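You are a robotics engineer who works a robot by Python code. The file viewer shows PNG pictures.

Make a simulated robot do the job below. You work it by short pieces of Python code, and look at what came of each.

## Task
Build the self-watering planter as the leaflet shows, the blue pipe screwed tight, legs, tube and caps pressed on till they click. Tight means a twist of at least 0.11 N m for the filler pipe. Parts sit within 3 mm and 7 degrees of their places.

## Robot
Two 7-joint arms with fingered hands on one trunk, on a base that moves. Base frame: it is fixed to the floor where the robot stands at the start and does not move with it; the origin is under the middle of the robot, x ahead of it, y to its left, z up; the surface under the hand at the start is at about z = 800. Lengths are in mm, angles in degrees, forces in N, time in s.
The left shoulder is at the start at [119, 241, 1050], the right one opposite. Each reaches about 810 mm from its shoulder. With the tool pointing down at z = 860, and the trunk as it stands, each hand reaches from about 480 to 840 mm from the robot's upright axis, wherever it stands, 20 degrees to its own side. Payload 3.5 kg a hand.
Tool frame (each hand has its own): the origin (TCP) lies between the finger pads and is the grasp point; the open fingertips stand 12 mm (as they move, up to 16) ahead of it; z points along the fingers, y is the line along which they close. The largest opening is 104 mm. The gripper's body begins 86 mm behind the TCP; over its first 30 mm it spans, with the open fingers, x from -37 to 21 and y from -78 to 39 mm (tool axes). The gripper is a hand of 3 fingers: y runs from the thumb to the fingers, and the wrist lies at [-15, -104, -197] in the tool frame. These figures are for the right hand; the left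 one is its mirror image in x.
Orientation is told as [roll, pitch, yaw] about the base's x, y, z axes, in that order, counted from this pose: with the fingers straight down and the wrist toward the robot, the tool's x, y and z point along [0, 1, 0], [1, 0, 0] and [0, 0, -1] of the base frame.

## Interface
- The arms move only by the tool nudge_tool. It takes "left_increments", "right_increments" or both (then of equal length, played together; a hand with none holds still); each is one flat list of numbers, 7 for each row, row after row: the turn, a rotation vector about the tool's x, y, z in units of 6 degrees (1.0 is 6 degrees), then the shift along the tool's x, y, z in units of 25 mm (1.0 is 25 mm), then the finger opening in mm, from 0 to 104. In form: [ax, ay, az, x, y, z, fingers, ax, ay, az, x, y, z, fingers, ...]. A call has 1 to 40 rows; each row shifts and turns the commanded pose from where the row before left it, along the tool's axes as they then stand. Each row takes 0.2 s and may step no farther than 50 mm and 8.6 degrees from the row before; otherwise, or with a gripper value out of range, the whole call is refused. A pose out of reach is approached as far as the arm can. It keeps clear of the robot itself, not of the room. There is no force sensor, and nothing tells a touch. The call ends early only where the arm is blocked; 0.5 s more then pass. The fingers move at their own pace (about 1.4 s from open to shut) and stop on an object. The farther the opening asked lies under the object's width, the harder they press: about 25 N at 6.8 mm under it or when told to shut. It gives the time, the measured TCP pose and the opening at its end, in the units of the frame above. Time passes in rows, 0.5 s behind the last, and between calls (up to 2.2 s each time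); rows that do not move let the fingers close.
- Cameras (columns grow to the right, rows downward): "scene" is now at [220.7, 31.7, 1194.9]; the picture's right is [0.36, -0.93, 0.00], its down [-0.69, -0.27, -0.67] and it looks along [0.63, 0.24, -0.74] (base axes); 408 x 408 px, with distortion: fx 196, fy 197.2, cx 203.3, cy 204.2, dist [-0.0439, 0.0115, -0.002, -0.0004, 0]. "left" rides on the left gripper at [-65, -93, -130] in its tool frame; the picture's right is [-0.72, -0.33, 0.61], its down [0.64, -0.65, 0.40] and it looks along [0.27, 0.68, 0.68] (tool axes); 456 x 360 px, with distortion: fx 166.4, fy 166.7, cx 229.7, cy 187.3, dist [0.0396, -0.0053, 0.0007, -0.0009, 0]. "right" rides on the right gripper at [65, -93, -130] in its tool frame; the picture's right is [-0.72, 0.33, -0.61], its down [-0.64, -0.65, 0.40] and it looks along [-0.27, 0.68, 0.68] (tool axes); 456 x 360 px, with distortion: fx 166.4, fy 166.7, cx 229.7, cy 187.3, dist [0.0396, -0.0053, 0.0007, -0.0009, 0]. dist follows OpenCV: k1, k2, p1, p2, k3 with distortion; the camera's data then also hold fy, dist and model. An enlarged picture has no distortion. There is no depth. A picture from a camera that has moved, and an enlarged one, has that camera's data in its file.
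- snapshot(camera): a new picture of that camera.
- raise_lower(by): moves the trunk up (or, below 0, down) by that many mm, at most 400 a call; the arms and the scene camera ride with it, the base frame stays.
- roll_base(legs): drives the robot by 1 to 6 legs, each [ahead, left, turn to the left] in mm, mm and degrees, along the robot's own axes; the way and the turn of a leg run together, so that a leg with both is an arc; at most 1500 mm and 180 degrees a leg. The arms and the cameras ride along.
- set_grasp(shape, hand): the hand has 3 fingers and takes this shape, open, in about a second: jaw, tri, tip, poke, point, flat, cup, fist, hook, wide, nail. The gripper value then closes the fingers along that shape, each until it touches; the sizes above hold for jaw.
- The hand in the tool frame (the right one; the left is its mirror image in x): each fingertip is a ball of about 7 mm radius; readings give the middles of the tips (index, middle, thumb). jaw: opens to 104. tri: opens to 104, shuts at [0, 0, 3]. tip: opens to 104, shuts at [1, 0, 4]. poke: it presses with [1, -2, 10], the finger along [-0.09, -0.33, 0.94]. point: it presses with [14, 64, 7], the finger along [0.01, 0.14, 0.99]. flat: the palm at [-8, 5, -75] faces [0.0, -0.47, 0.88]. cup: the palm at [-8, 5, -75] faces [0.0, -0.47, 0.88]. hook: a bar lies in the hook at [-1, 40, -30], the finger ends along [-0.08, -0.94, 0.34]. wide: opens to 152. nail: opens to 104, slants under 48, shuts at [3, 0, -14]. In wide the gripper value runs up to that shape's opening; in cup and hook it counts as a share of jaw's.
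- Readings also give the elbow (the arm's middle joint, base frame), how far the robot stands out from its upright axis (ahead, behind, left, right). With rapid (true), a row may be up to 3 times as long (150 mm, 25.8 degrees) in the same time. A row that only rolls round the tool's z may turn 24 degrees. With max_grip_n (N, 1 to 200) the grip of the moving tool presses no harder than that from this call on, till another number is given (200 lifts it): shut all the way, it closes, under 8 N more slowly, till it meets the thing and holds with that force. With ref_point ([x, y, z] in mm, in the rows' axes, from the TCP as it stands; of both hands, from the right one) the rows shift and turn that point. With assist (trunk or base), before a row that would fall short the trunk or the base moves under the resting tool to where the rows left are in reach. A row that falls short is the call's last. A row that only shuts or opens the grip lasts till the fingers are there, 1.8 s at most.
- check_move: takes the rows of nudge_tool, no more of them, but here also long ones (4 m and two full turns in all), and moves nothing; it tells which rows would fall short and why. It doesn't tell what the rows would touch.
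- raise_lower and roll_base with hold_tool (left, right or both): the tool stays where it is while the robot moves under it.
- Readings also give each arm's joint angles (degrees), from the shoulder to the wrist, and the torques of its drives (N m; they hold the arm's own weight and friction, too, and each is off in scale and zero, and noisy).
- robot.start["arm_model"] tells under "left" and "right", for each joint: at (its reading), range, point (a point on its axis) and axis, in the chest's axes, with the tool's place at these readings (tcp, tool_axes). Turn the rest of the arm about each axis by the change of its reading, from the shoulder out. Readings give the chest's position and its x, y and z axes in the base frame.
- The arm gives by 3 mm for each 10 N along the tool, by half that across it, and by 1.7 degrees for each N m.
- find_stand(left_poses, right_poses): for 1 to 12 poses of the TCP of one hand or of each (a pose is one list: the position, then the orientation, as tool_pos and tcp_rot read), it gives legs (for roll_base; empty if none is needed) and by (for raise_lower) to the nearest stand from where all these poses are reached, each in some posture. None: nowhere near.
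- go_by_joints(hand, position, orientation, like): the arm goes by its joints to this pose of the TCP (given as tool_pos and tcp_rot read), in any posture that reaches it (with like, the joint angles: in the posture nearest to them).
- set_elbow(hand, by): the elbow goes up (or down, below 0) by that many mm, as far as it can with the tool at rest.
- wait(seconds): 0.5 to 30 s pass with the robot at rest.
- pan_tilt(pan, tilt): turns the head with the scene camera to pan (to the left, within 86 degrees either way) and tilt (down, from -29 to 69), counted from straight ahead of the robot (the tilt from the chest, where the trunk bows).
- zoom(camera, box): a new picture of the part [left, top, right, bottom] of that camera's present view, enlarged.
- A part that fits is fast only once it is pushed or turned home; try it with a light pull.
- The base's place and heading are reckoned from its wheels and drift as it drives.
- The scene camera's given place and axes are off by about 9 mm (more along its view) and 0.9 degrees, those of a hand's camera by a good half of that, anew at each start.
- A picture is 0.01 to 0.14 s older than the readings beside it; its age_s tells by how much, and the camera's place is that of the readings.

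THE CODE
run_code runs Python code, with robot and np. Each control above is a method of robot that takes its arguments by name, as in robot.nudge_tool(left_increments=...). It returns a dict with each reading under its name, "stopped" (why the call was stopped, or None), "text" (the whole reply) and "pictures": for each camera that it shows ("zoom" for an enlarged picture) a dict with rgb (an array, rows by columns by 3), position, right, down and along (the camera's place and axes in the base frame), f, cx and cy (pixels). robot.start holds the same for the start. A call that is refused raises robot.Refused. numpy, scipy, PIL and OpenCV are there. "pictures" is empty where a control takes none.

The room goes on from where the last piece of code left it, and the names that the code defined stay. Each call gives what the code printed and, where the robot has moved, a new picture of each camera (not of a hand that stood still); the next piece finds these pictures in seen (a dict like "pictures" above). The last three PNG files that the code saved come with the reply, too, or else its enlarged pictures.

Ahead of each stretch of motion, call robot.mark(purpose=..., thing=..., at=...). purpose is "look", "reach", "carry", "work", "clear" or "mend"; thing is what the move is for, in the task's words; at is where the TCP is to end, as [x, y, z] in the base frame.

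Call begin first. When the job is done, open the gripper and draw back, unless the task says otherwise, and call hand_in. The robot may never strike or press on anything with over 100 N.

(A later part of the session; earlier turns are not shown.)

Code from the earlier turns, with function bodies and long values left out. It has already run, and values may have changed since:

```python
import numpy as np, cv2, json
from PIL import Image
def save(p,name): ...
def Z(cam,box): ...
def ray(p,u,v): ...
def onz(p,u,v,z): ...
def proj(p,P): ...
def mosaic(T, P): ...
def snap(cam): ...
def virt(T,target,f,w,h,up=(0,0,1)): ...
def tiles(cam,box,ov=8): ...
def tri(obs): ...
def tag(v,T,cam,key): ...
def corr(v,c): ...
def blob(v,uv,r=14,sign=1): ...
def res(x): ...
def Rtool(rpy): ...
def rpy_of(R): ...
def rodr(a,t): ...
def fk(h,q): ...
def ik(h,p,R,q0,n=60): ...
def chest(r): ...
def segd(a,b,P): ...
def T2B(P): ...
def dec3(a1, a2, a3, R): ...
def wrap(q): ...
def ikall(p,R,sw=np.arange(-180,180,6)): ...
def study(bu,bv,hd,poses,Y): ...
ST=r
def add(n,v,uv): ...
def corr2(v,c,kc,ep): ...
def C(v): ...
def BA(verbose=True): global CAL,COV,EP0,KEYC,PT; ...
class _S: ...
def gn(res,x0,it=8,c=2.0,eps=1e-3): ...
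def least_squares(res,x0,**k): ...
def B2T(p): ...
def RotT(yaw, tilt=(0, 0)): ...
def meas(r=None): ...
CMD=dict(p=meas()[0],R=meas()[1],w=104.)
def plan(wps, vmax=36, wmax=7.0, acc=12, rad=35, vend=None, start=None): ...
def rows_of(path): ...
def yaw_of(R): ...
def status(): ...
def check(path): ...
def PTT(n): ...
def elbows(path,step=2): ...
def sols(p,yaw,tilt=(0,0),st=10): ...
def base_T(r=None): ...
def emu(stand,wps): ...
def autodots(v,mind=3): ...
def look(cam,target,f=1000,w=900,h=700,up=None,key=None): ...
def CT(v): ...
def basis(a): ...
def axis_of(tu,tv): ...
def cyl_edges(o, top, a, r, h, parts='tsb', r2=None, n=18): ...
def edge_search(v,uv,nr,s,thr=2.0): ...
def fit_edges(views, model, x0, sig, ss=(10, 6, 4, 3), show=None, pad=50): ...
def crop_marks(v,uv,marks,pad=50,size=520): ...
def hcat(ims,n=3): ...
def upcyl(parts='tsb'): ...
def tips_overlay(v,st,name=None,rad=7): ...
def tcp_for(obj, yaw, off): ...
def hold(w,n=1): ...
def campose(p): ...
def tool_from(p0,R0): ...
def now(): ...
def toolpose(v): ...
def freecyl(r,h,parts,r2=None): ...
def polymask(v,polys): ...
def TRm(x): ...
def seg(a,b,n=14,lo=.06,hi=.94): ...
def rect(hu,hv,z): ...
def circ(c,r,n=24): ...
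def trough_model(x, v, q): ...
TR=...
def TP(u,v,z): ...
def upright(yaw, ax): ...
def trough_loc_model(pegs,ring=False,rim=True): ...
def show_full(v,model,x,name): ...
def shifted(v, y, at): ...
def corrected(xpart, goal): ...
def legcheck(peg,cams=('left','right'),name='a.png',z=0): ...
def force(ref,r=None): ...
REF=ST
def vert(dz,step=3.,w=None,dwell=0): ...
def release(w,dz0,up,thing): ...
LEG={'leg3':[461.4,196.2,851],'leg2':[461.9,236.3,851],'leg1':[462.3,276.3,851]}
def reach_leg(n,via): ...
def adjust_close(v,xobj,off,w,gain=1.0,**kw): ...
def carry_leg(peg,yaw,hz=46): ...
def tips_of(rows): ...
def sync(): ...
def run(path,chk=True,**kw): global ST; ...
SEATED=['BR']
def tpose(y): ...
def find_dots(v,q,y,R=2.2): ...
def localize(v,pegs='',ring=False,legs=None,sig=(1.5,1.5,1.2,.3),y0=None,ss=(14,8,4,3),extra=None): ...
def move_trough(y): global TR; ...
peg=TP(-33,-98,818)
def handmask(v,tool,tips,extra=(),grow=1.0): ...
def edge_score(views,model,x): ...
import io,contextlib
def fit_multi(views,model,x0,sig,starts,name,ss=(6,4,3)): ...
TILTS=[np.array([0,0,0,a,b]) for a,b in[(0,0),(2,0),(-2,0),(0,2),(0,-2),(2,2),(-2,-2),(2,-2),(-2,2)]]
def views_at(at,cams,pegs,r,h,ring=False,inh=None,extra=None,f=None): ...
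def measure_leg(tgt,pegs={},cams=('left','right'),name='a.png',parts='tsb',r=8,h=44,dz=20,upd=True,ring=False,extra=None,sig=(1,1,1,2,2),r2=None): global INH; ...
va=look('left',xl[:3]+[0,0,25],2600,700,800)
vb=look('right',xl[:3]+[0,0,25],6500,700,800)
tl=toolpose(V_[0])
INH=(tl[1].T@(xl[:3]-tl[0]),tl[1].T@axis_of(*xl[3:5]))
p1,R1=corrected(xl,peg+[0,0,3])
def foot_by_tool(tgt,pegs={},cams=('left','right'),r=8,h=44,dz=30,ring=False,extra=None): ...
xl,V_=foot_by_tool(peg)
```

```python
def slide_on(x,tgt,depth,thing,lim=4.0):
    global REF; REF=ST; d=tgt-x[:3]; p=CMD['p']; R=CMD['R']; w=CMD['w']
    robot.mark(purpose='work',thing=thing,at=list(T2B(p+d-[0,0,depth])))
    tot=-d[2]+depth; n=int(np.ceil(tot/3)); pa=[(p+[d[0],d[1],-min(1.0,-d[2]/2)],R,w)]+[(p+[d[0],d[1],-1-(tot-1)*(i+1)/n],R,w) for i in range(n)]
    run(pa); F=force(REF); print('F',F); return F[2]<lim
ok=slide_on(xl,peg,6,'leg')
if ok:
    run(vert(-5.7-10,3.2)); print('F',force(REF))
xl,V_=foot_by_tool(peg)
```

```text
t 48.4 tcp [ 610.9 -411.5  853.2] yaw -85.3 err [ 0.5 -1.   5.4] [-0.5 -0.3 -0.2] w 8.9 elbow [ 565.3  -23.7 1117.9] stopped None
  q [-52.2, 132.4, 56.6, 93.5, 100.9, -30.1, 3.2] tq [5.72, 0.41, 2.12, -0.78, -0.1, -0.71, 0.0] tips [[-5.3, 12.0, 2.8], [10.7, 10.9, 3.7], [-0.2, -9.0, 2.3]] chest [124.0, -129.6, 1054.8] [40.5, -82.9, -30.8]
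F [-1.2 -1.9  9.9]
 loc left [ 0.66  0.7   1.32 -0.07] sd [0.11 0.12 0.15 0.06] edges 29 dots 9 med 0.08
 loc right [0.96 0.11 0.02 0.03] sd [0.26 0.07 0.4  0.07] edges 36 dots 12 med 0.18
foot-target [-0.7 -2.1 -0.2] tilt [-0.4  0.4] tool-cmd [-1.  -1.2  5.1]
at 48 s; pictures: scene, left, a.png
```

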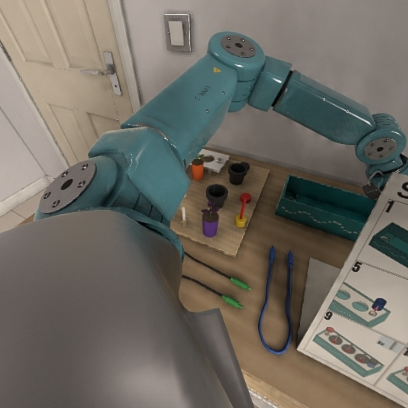

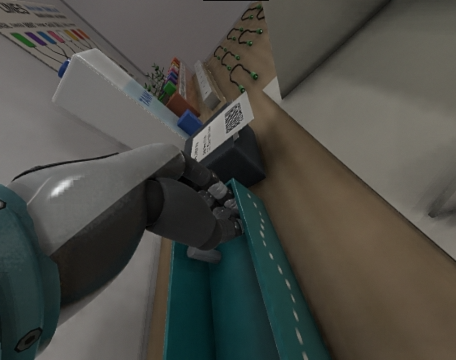

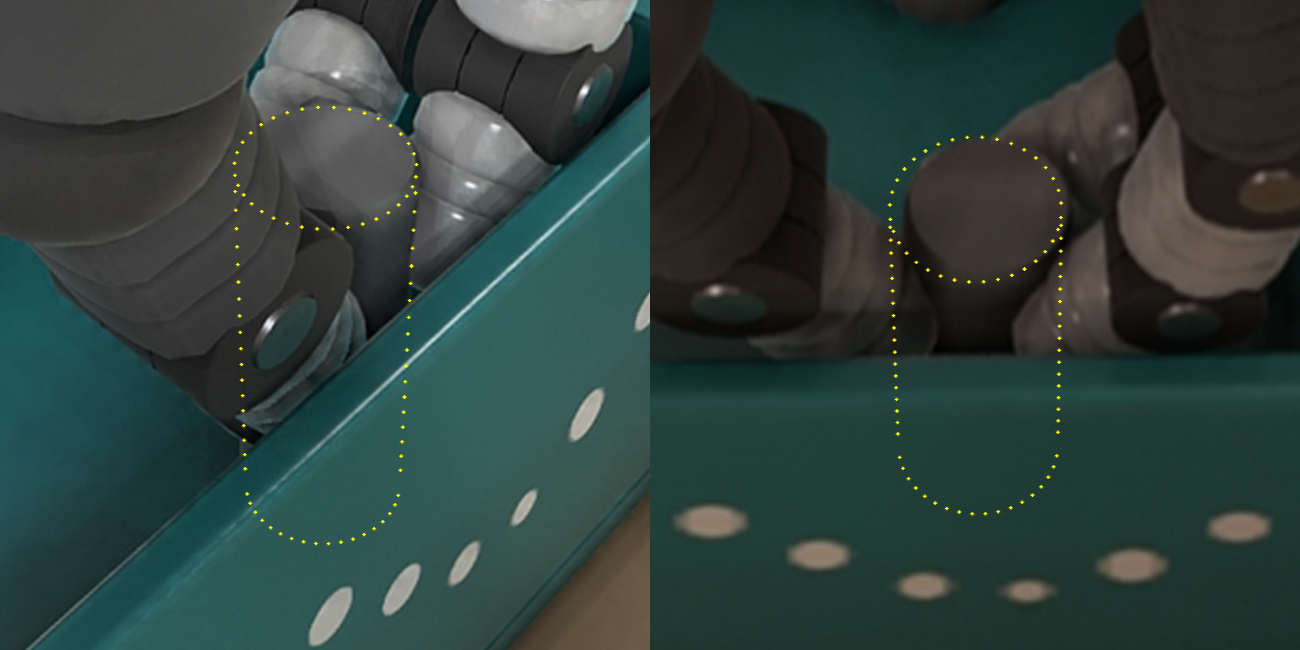

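```python
robot.mark(purpose='mend',thing='leg',at=list(T2B(CMD['p']+[0,.8,4])))
p=CMD['p']; R=CMD['R']; w=CMD['w']
run([(p+[0,.2,2.5],R,w),(p+[0.2,.7,4.0],R,w),(p+[0.3,1.0,4.0],R,w)]); print(force(REF))
xl,V_=foot_by_tool(peg)
va=look('left',xl[:3]+[0,0,25],2600,700,800); vb=look('right',xl[:3]+[0,0,25],6500,700,800)
Image.fromarray(np.clip(np.hstack([va['rgb'],vb['rgb']]).astype(float)*1.8,0,255).astype(np.uint8)).save('b.png')
```

```text
t 49.3 tcp [ 610.8 -410.6  855.3] yaw -85.3 err [-0.  -1.1  3.5] [-0.4 -0.2 -0.2] w 8.9 elbow [ 565.7  -20.7 1115.7] stopped None
  q [-52.0, 132.2, 56.6, 93.6, 101.1, -30.4, 3.0] tq [7.43, 0.43, 5.25, -1.2, 0.1, -0.33, 0.0] tips [[-5.3, 12.0, 2.8], [10.7, 10.9, 3.7], [-0.2, -9.0, 2.3]] chest [124.5, -129.8, 1054.7] [40.4, -82.8, -30.8]
[-0.3 -2.8  4.5]
 loc left [ 0.5  -0.3   1.33 -0.13] sd [0.11 0.12 0.16 0.06] edges 26 dots 9 med 0.10
 loc right [ 1.09 -0.   -0.21  0.04] sd [0.26 0.07 0.41 0.06] edges 39 dots 12 med 0.23
foot-target [-0.2 -0.4  0.3] tilt [-0.3  0.2] tool-cmd [-0.8 -0.6  1.6]
at 49 s; pictures: scene, a.png, b.png
```

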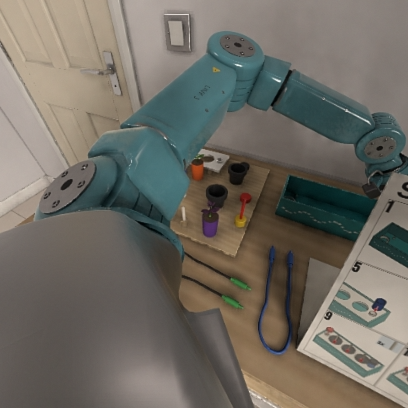

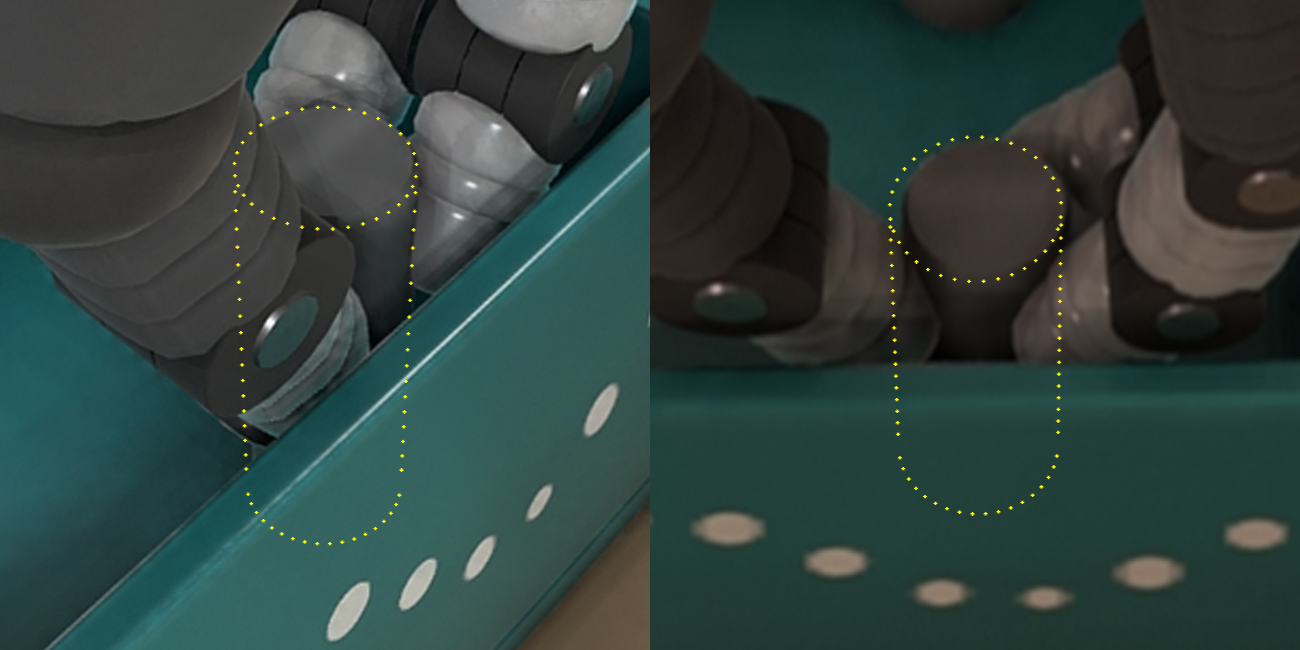

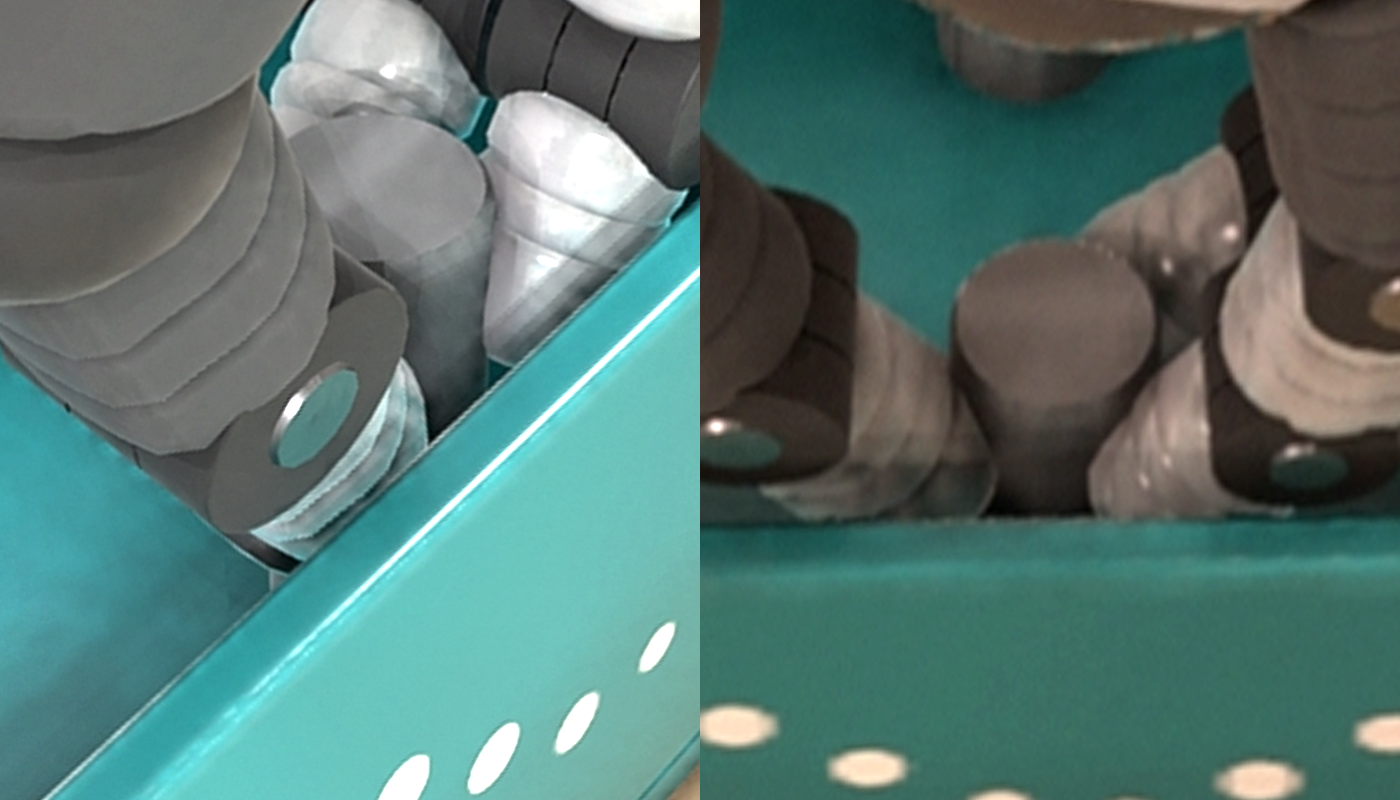

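```python
INH=(INH[0]+np.array([0,1.0,0]),INH[1])
p=CMD['p']
run([(p+[0,.3,1.6],R,w),(p+[0.2,1.0,1.8],R,w),(p+[0.3,1.2,1.0],R,w),(p+[0.3,1.2,-.4],R,w),(p+[0.3,1.2,-1.5],R,w)]); print(force(REF))
xl,V_=foot_by_tool(peg)
```

```text
t 50.8 tcp [ 611.5 -407.8  849.4] yaw -85.0 err [ 0.4  0.5 -0.9] [-0.1 -0.1  0.1] w 9.0 elbow [ 570.3  -22.8 1114.3] stopped None
  q [-52.3, 132.2, 56.4, 93.6, 101.0, -30.3, 2.9] tq [9.4, 0.84, 7.83, -1.44, 0.11, 0.66, 0.09] tips [[-6.2, 10.3, 3.9], [10.7, 10.9, 3.7], [-0.2, -10.7, 2.8]] chest [124.5, -129.2, 1055.4] [40.4, -82.8, -30.8]
[-0.2 -0.   0.8]
 loc left [ 0.64  0.39  0.18 -0.07] sd [0.12 0.13 0.16 0.06] edges 22 dots 9 med 0.19
 loc right [-0.61  0.35  1.48 -0.  ] sd [0.25 0.06 0.39 0.06] edges 45 dots 12 med 0.30
foot-target [ 0.5  0.3 -4. ] tilt [-0.2  0. ] tool-cmd [-0.4 -0.3 -1.3]
at 51 s; pictures: scene, left, a.png
```

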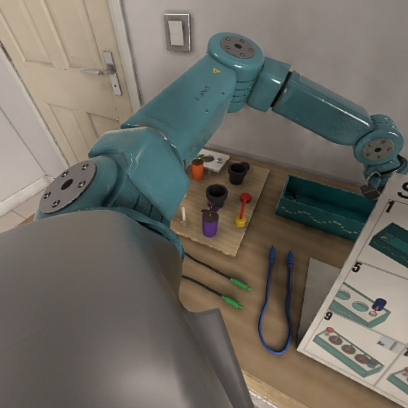

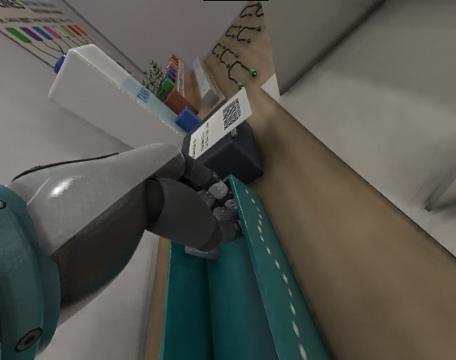

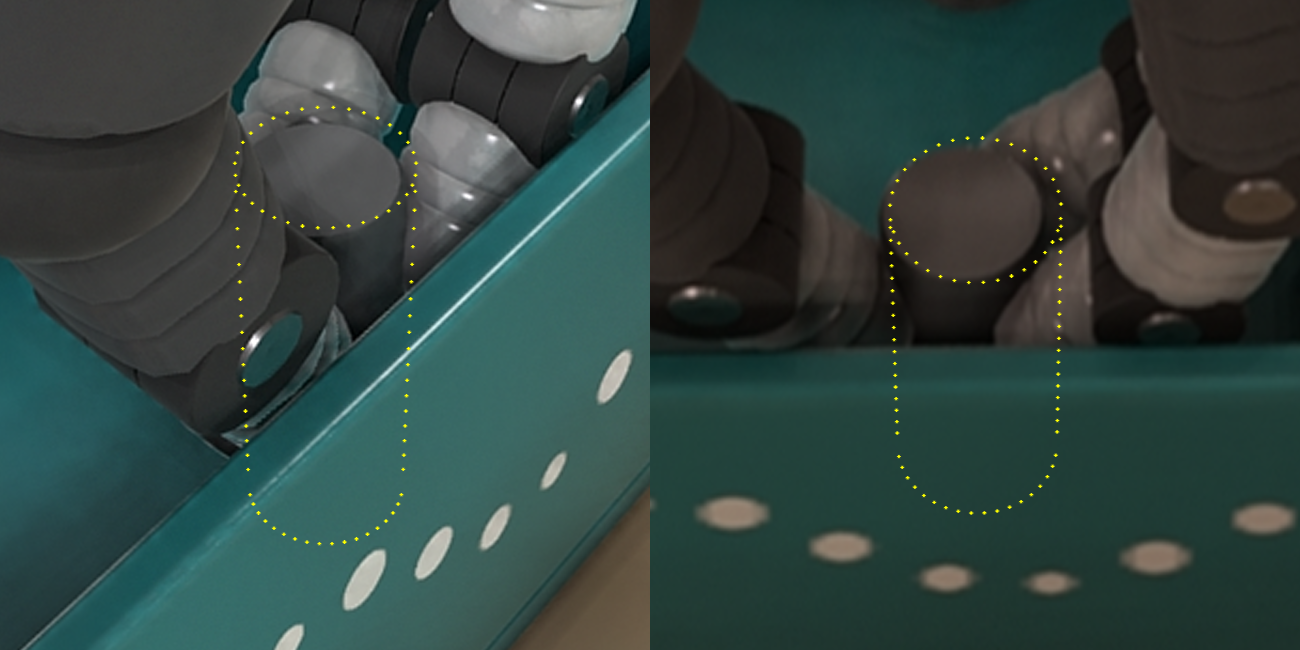

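```python
INH=(INH[0]-np.array([0,1.0,0]),INH[1])
robot.mark(purpose='work',thing='leg',at=list(T2B(CMD['p']-[0,0,8])))
run(vert(-16,3.2)); print('F',force(REF))
xl,V_=foot_by_tool(peg); Image.open('a.png').save('b.png')
```

```text
t 52.4 tcp [ 611.7 -409.2  841.6] yaw -85.2 err [ 0.6 -0.9  7.3] [-0.5 -0.2 -0.1] w 8.7 elbow [ 568.5  -23.7 1116. ] stopped None
  q [-53.3, 132.4, 55.8, 93.4, 100.0, -28.5, 3.5] tq [5.59, 0.53, 1.74, -0.38, -0.15, -0.72, 0.03] tips [[-6.2, 10.3, 3.9], [11.2, 11.6, 2.8], [-0.2, -10.7, 2.8]] chest [123.9, -129.8, 1055.3] [40.4, -82.8, -30.8]
F [-0.8 -1.7 10.5]
 loc left [-0.08 -0.11  0.09 -0.02] sd [0.13 0.14 0.16 0.06] edges 19 dots 8 med 0.20
 loc right [-0.43 -0.17 -0.38 -0.01] sd [0.24 0.06 0.37 0.06] edges 42 dots 12 med 0.24
foot-target [  0.4   0.  -12.4] tilt [-0.4  0.5] tool-cmd [-0.6 -1.2  6.4]
at 52 s; pictures: scene, left, a.png, b.png
```

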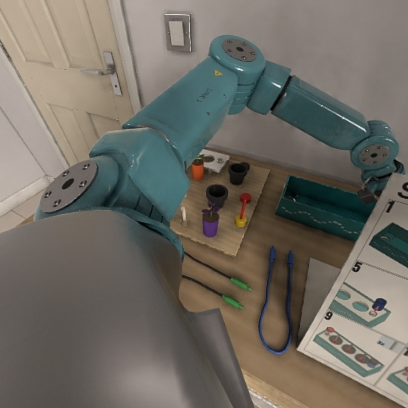

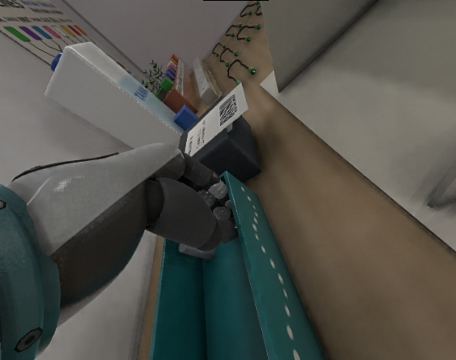

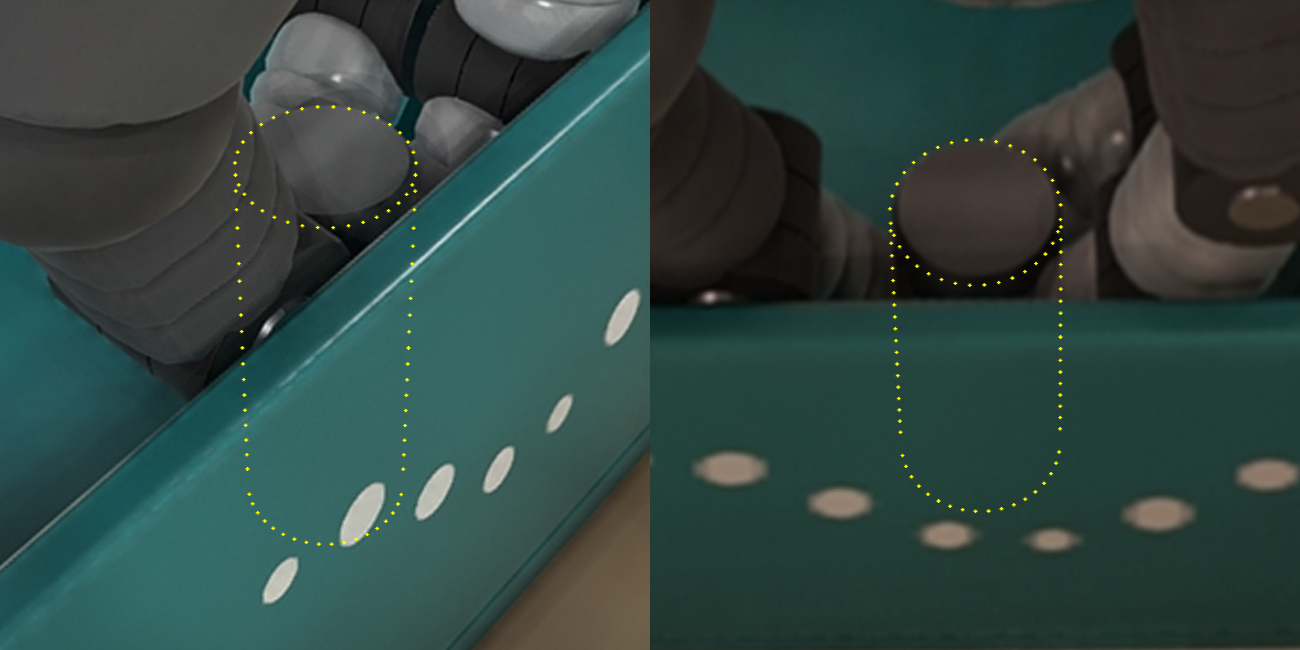

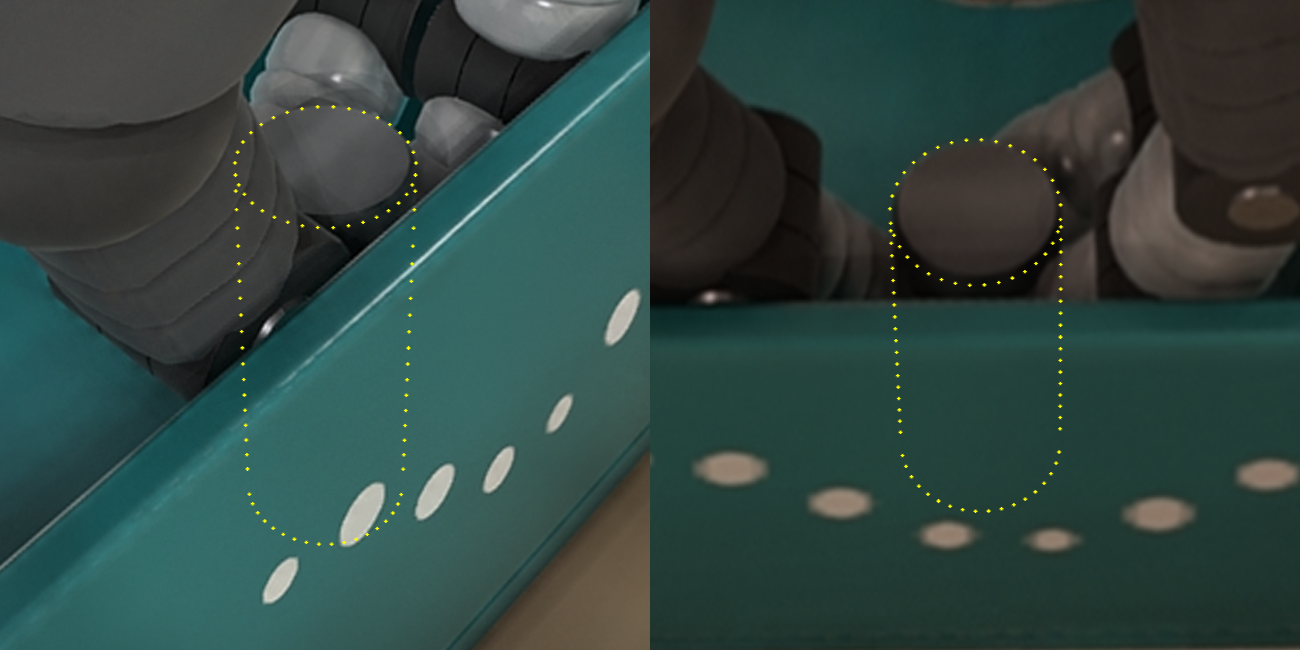

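```python
def vpath(*legs):
    p=CMD['p'].copy(); out=[]
    for dz,step in legs:
        n=max(1,int(np.ceil(abs(dz)/step)))
        for i in range(n): p=p+[0,0,dz/n]; out.append((p,CMD['R'],CMD['w']))
    return out
run(vpath((-3.5,2),(0,1),(14,3.6))); print('F',force(REF))
xl,V_=foot_by_tool(peg)
```

```text
t 54.3 tcp [ 611.  -408.9  842.1] yaw -85.2 err [-0.  -0.6 -2.7] [ 0.1  0.1 -0.1] w 7.5 elbow [ 569.3  -23.7 1116. ] stopped None
  q [-52.9, 132.3, 55.8, 93.5, 100.7, -29.3, 3.0] tq [10.11, -0.38, 7.99, -2.19, -0.31, 0.61, 0.05] tips [[-6.2, 10.3, 3.9], [10.9, 11.1, 4.1], [0.0, -8.8, 3.5]] chest [125.0, -130.4, 1054.9] [40.4, -82.8, -30.8]
F [-2.3 -1.3 -0.5]
 loc left [-0.35 -0.17 -0.01 -0.06] sd [0.12 0.14 0.16 0.06] edges 19 dots 8 med 0.08
 loc right [-0.71  0.2  -0.55  0.01] sd [0.25 0.06 0.38 0.06] edges 42 dots 12 med 0.27
foot-target [  0.1   1.4 -11.2] tilt [-0.1 -0.1] tool-cmd [-0.7 -0.2 -2.8]
at 54 s; pictures: scene, a.png
```

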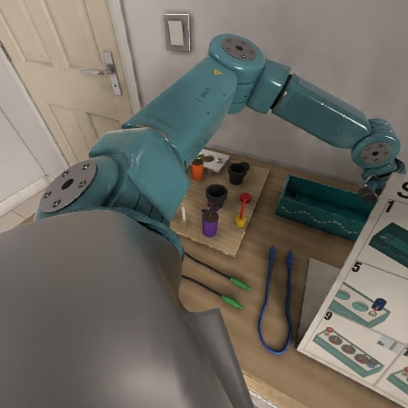

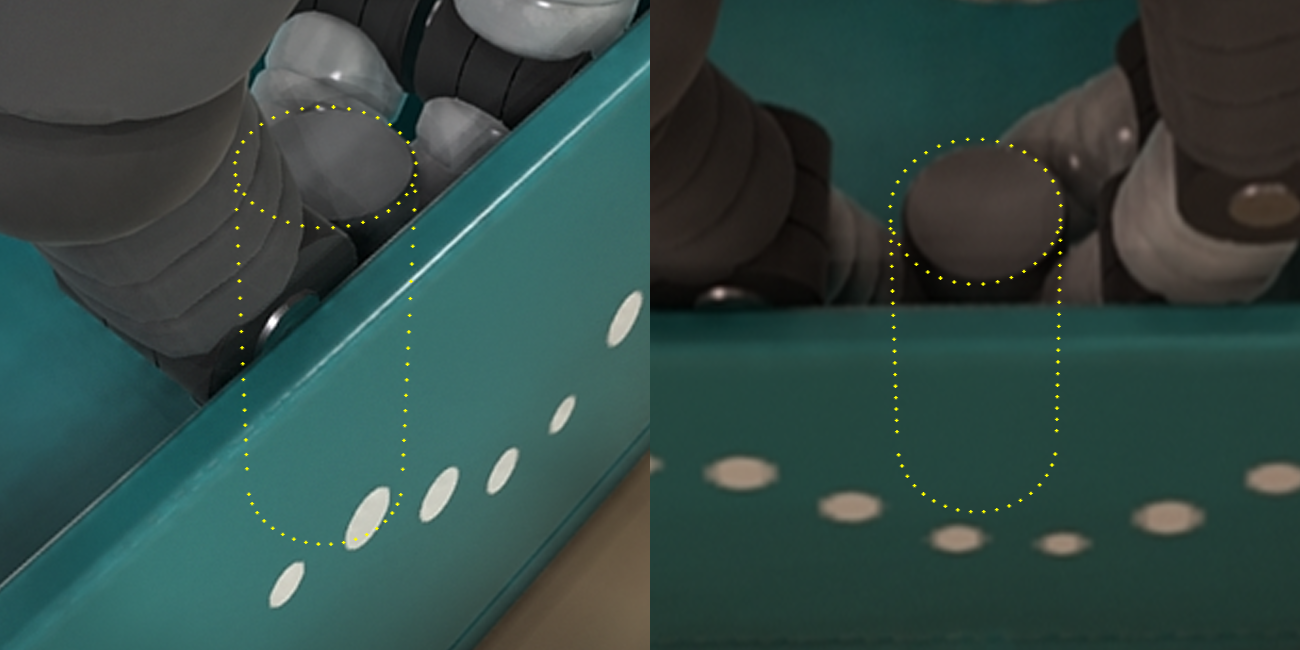

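```python
run(vpath((2.5,2.5))); print('F',force(REF))
xl,V_=foot_by_tool(peg)
```

```text
t 54.9 tcp [ 610.9 -409.2  843.1] yaw -85.1 err [-0.2 -0.9 -4.2] [ 0.2  0.1 -0. ] w 7.7 elbow [ 570.4  -24.6 1115.4] stopped None
  q [-52.6, 132.4, 55.8, 93.6, 100.8, -29.6, 3.1] tq [12.1, 0.1, 10.67, -1.97, -0.06, 1.38, 0.16] tips [[-6.2, 10.3, 3.9], [11.3, 10.7, 4.9], [0.3, -9.3, 3.1]] chest [125.5, -130.3, 1054.8] [40.4, -82.8, -30.8]
F [-0.8 -0.2 -5.2]
 loc left [ 0.89  0.61 -0.04  0.07] sd [0.13 0.14 0.17 0.06] edges 19 dots 8 med 0.22
 loc right [-1.33  1.87  1.45  0.11] sd [0.26 0.06 0.39 0.06] edges 38 dots 12 med 0.19
foot-target [  0.2   0.7 -11.3] tilt [-0.1 -0.2] tool-cmd [-0.6 -1.  -5.4]
at 55 s; pictures: scene, a.png
```

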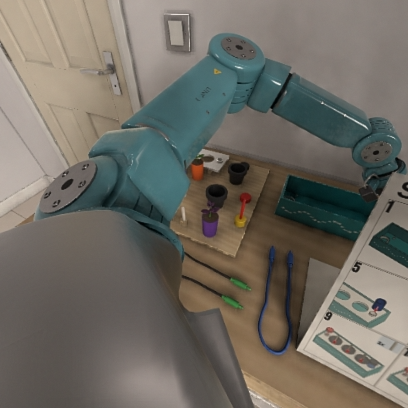

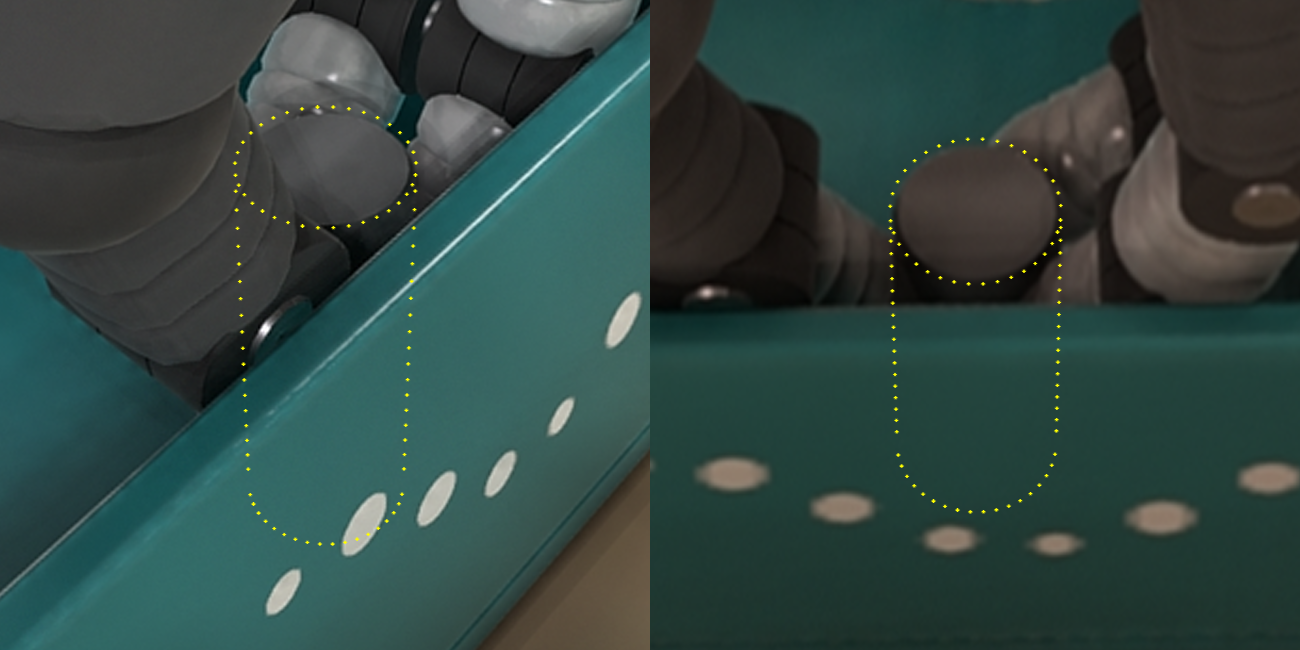

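```python
release(19,-4,62,'leg'); SEATED.append('FR')
def trip(n,y,zl=925):
    g=tcp_for(LEG[n],y,[2.6,-0.8,-3.2]); ym=(y-85)/2
    a=plan([((625,-330,928),-85,25),((620,-60,932),-88,25),((545,g[1]-100,926),ym,25),(g+[0,0,55],y,25),(g,y,25)],rad=[30,40,50,25],vend=5,vmax=42)
    return g,a
for y in(-60,-75,-90,-120,-128):
    g,a=trip('leg2',y); b=[(g+[0,0,40],RotT(y),4),(g+[5,-5,85],RotT(y),4),(np.array([560,90,935.]),RotT((y-100)/2),4),(np.array([630,-60,935.]),RotT(-100),4),(np.array([680,-217,930.]),RotT(-104),4),(np.array([680,-217,840.]),RotT(-104),4)]
    print(y,len(a),check(a+b)[:150].replace('\n',' '))
```

```text
t 57.5 tcp [ 610.1 -408.5  904.6] yaw -85.1 err [-1.  -0.2 -0.7] [ 0.  0. -0.] w 20.2 elbow [ 560.6  -13.8 1135.9] stopped None
  q [-46.6, 131.7, 58.6, 93.3, 106.1, -37.0, 0.9] tq [9.01, 0.84, 8.35, -1.87, 0.15, 0.78, 0.06] tips [[-5.3, 15.4, 4.1], [11.7, 16.8, 3.4], [0.2, -17.2, 2.0]] chest [125.0, -130.1, 1055.0] [40.4, -82.8, -30.8]
-60 22 every row is in reach left fingertips at the last pose, as now bent (base frame): [[709.0, -35.0, 835.0], [726.0, -35.0, 835.0], [713.0, -1.0, 837.0]]
-75 22 every row is in reach left fingertips at the last pose, as now bent (base frame): [[709.0, -35.0, 835.0], [726.0, -35.0, 835.0], [714.0, -2.0, 837.0]]
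-90 22 every row is in reach left fingertips at the last pose, as now bent (base frame): [[709.0, -34.0, 835.0], [726.0, -35.0, 835.0], [713.0, -1.0, 837.0]]
-120 22 left hand would fall short: row 20, 21, 22 (row 20: joint 2, 6 at its end (1 is at the shoulder); short by 8.0 mm and 0.0 degrees; another posture of 
-128 22 every row is in reach left fingertips at the last pose, as now bent (base frame): [[709.0, -35.0, 835.0], [726.0, -35.0, 835.0], [713.0, -2.0, 837.0]]
at 57 s; pictures: scene, left
```

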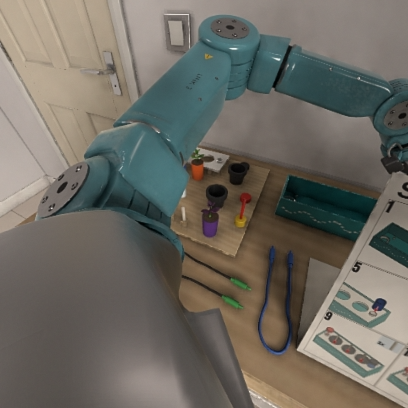

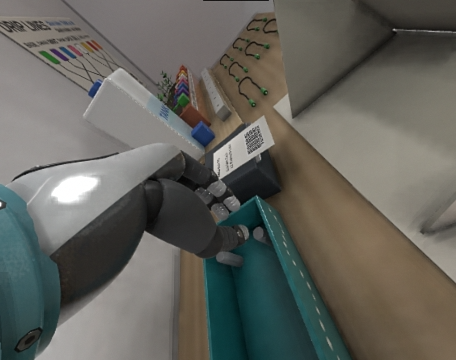

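```python
g,a=trip('leg2',-75); robot.mark(purpose='reach',thing='leg',at=list(T2B(g))); run(a)
v=look('left',np.array(LEG['leg2'])-[0,0,16],1000,700,600); v['mask']=handmask(v,toolpose(v),ST['left_fingertips'])
xo=fit_edges([v],upcyl('tsb'),LEG['leg2']+[8,43.5],[2,2,.01,.01,.01],show='a.png',pad=120); now()
```

```text
t 62.3 tcp [460.  234.4 846.4] yaw -75.1 err [ 0.4 -0.5 -1.4] [-0.2  0.3 -0.1] w 24.7 elbow [197.9 265.  947.7] stopped None
  q [-50.6, 20.4, 99.0, 107.2, 111.5, -105.2, -72.8] tq [-5.06, 1.61, 6.57, 1.32, 0.68, 0.15, 0.09] tips [[-6.6, 18.3, 3.8], [11.2, 20.4, 4.6], [-0.2, -19.9, 3.2]] chest [125.4, -129.1, 1055.8] [40.4, -82.8, -30.8]
fit [462.87 235.54 851.     8.01  43.5 ] sd [0.06 0.06 0.01 0.01 0.01] n 55 med 0.80
now [459.94 234.82 846.61] err [ 0.35 -0.04 -1.19] [-0.09  0.2  -0.06]
at 62 s; pictures: scene, left, a.png
```

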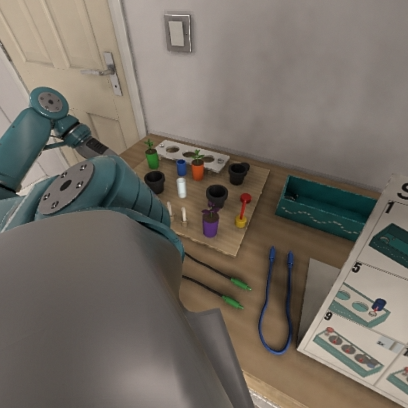

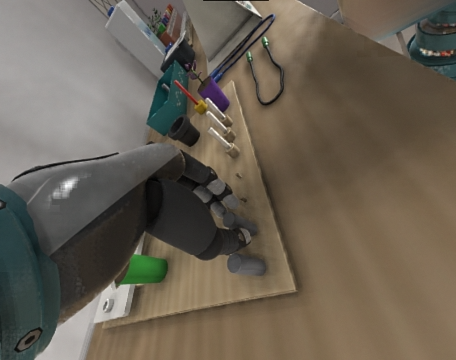

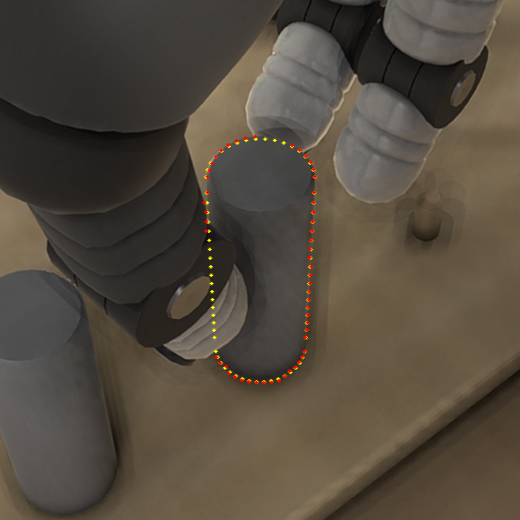

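```python
adjust_close(v,xo[:3],[2.8,-0.4,-2.5],4)
INH0=(np.array([2.8,0,37.]),np.array([-.01,.07,-1.])/np.linalg.norm([.01,.07,1]))
def carry_leg(peg,yaw,hz):
    robot.mark(purpose='carry',thing='leg',at=list(T2B(peg+[0,0,26])))
    p=CMD['p']; Rg=upright(yaw,INH0[1]); hov=tcp_for(peg+[0,0,hz],Rg,INH0[0])
    pa=plan([(p+[0,0,78],None,None),((560,80,928),-80,None),((635,-60,930),(yaw-85)/2,None),([hov[0],hov[1]+3,926],Rg,None),(hov,Rg,None)],rad=[30,50,50,20],vend=6,vmax=42)
    return run(pa)
if 7<ST['left_width']<18:
    peg=TP(33,98,818); carry_leg(peg,-104,14); INH=INH0
    xl,V_=measure_leg(peg,{'left':'BL FL','scene':'BL'},cams=('left','scene'),h=43.3,dz=25,ring=True)
    Image.fromarray(np.hstack([v['locim'] for v in V_])).save('b.png')
```

```text
obj in tool [ 3.   0.1 -4.4] shift [ 0.3 -0.4  1.9]
t 63.9 tcp [458.7 234.9 850. ] yaw -75.1 err [-1.2  0.5  0.3] [-0.1  0.3 -0.1] w 10.4 elbow [197.  263.1 947.3] stopped None
  q [-50.7, 20.5, 99.3, 107.2, 111.7, -105.3, -72.6] tq [-5.38, 1.95, 6.59, 1.2, 0.81, 0.18, 0.09] tips [[-6.4, 9.5, 2.7], [11.0, 12.2, 3.3], [0.2, -10.4, 2.4]] chest [125.5, -129.2, 1055.8] [40.4, -82.8, -30.8]
t 68.1 tcp [ 682.4 -217.1  867.6] yaw -104.1 err [-0.5 -1.8 -1.3] [ 0.1 -0.2 -0.1] w 9.2 elbow [ 551.   109.3 1079.9] stopped None
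  q [-53.3, 105.8, 64.3, 85.2, 130.3, -59.7, -58.5] tq [6.87, 1.77, 8.25, -0.38, 0.59, 0.41, 0.11] tips [[-6.2, 4.7, 2.0], [11.0, 14.7, 3.8], [2.6, -9.1, 1.4]] chest [124.2, -129.7, 1059.6] [40.4, -82.8, -30.8]
 loc left [ 0.75 -1.02 -0.51 -0.09] sd [0.06 0.15 0.25 0.03] edges 118 dots 0 med 0.28
 loc scene [0.28 0.37 0.27 0.01] sd [0.34 0.08 0.27 0.06] edges 133 dots 15 med 0.22
fit [ 685.04 -219.77  830.22    2.28   -4.03] sd [0.07 0.08 0.08 0.19 0.23] n 102 med 0.34
in hand [ 4.2 -0.4 37.3] [2.8 7.2] foot-target [ 0.3 -1.4 12.2] tilt [ 2.3 -4. ] tool-cmd [-1.3 -1.5 -1.5]
at 68 s; pictures: scene, left, a.png, b.png
```

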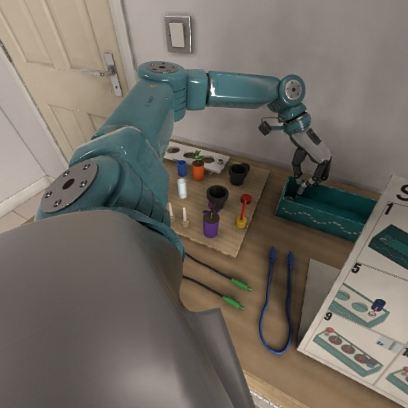

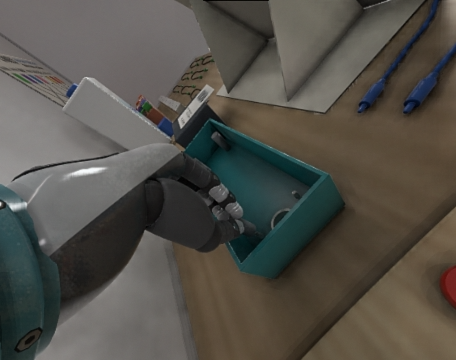

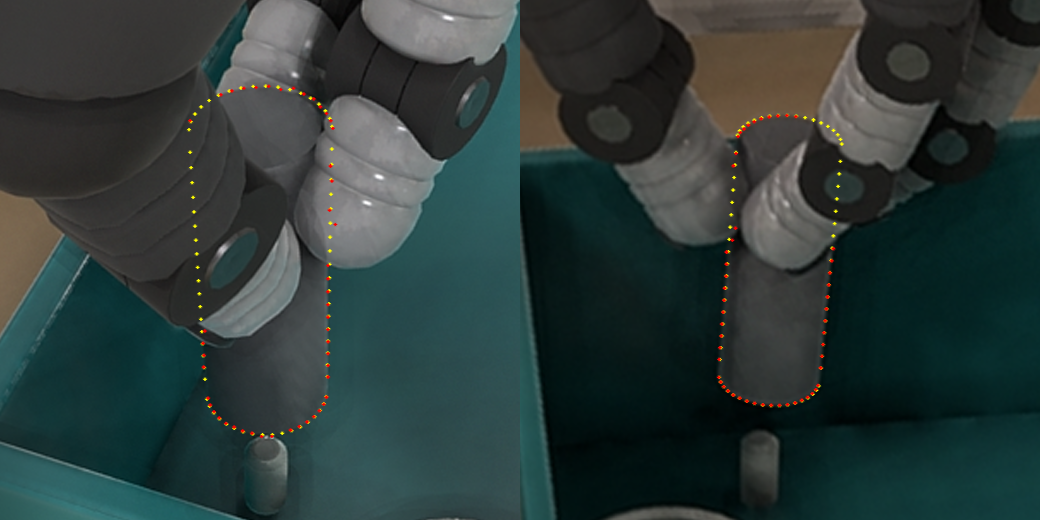

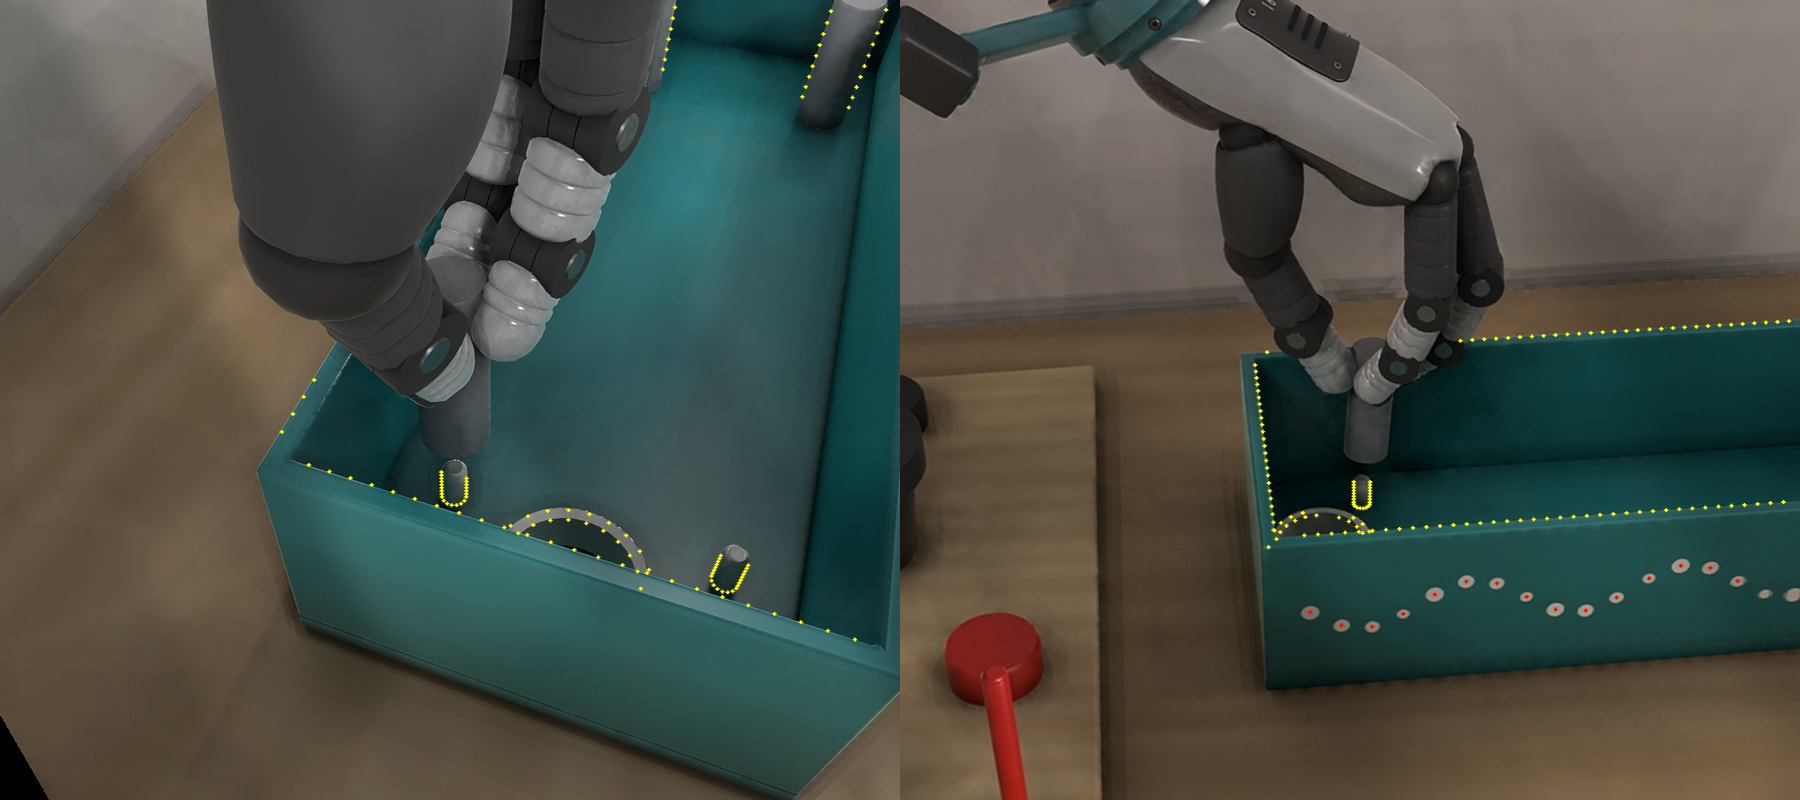

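```python
p1,R1=corrected(xl,peg+[0,0,2.5])
run(plan([(p1,R1,None)],vmax=10,acc=8,vend=6,wmax=3))
xl,V_=measure_leg(peg,{'left':'BL FL','scene':'BL'},cams=('left','scene'),h=43.3,dz=25)
```

```text
t 69.1 tcp [ 679.9 -211.8  858. ] yaw -104.3 err [-1.2 -0.6 -0.7] [-0.1  0.1  0. ] w 8.9 elbow [ 545.9  128.3 1070.8] stopped None
  q [-54.7, 101.7, 64.3, 89.1, 131.1, -54.8, -62.3] tq [6.48, 2.47, 8.45, -0.68, 0.72, 0.25, 0.1] tips [[-6.2, 4.7, 2.0], [11.0, 14.7, 3.8], [0.9, -9.3, 2.4]] chest [124.4, -129.9, 1059.6] [40.4, -82.8, -30.8]
 loc left [ 1.27 -1.04 -0.71  0.45] sd [0.08 0.21 0.23 0.04] edges 68 dots 0 med 0.32
 loc scene [0.42 0.21 0.05 0.03] sd [0.34 0.09 0.27 0.06] edges 105 dots 15 med 0.17
fit [ 684.9  -218.04  819.12    2.51   -1.3 ] sd [0.09 0.1  0.09 0.21 0.25] n 98 med 0.56
in hand [ 3.9  0.4 39.7] [5.2 7.9] foot-target [0.2 0.3 1.1] tilt [ 2.5 -1.3] tool-cmd [-0.4 -0.3 -0.4]
at 69 s; pictures: scene, left, a.png
```

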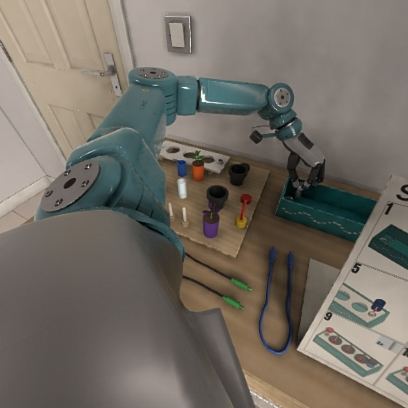

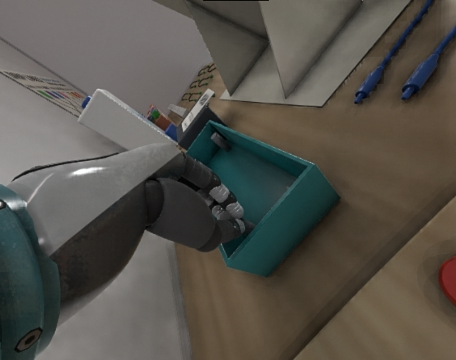

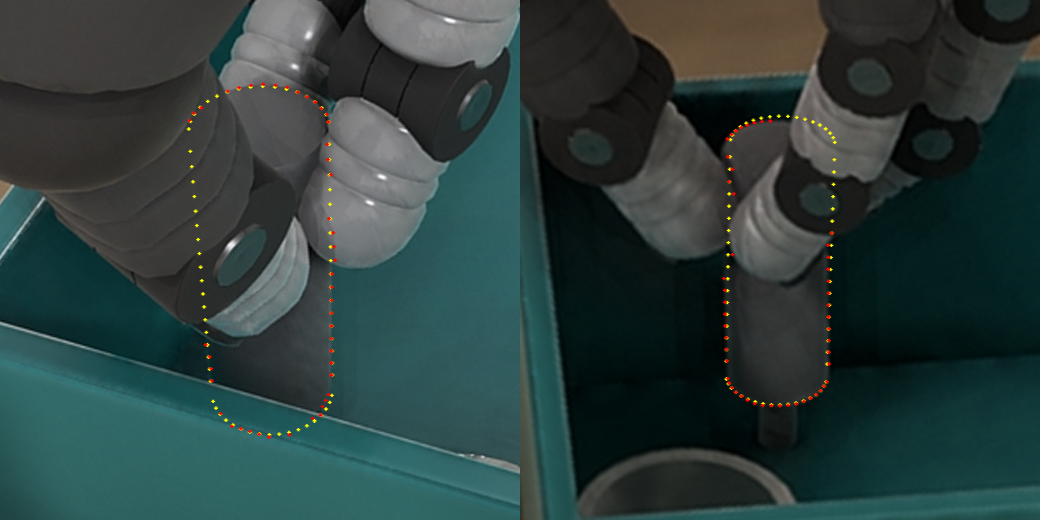

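```python
INH=(np.array([4.2,-.4,37.3]),np.array([2.8,7.2,-57.])/np.linalg.norm([2.8,7.2,57.]))
Image.fromarray(np.hstack([v['locim'] for v in V_])).save('b.png')
xl,V_=foot_by_tool(peg,{'left':'FL','scene':'BL'},cams=('left','scene'),h=43.3)
print(V_[0]['y'],tool_from(V_[0]['p0raw'],V_[0]['R0'])[0]-CMD['p'])
```

```text
loc left [ 1.98 -1.09 -0.63  0.01] sd [0.1  0.23 0.26 0.05] edges 65 dots 0 med 0.07
 loc scene [ 0.53  0.21 -0.07  0.06] sd [0.34 0.09 0.27 0.06] edges 101 dots 15 med 0.16
foot-target [-0.8  1.6  3.4] tilt [0.3 0. ] tool-cmd [-1.8  0.  -0.5]
[ 2.  -1.1 -0.6  0. ] [ 0.1 -1.  -1.1]
at 69 s; pictures: b.png, a.png
```

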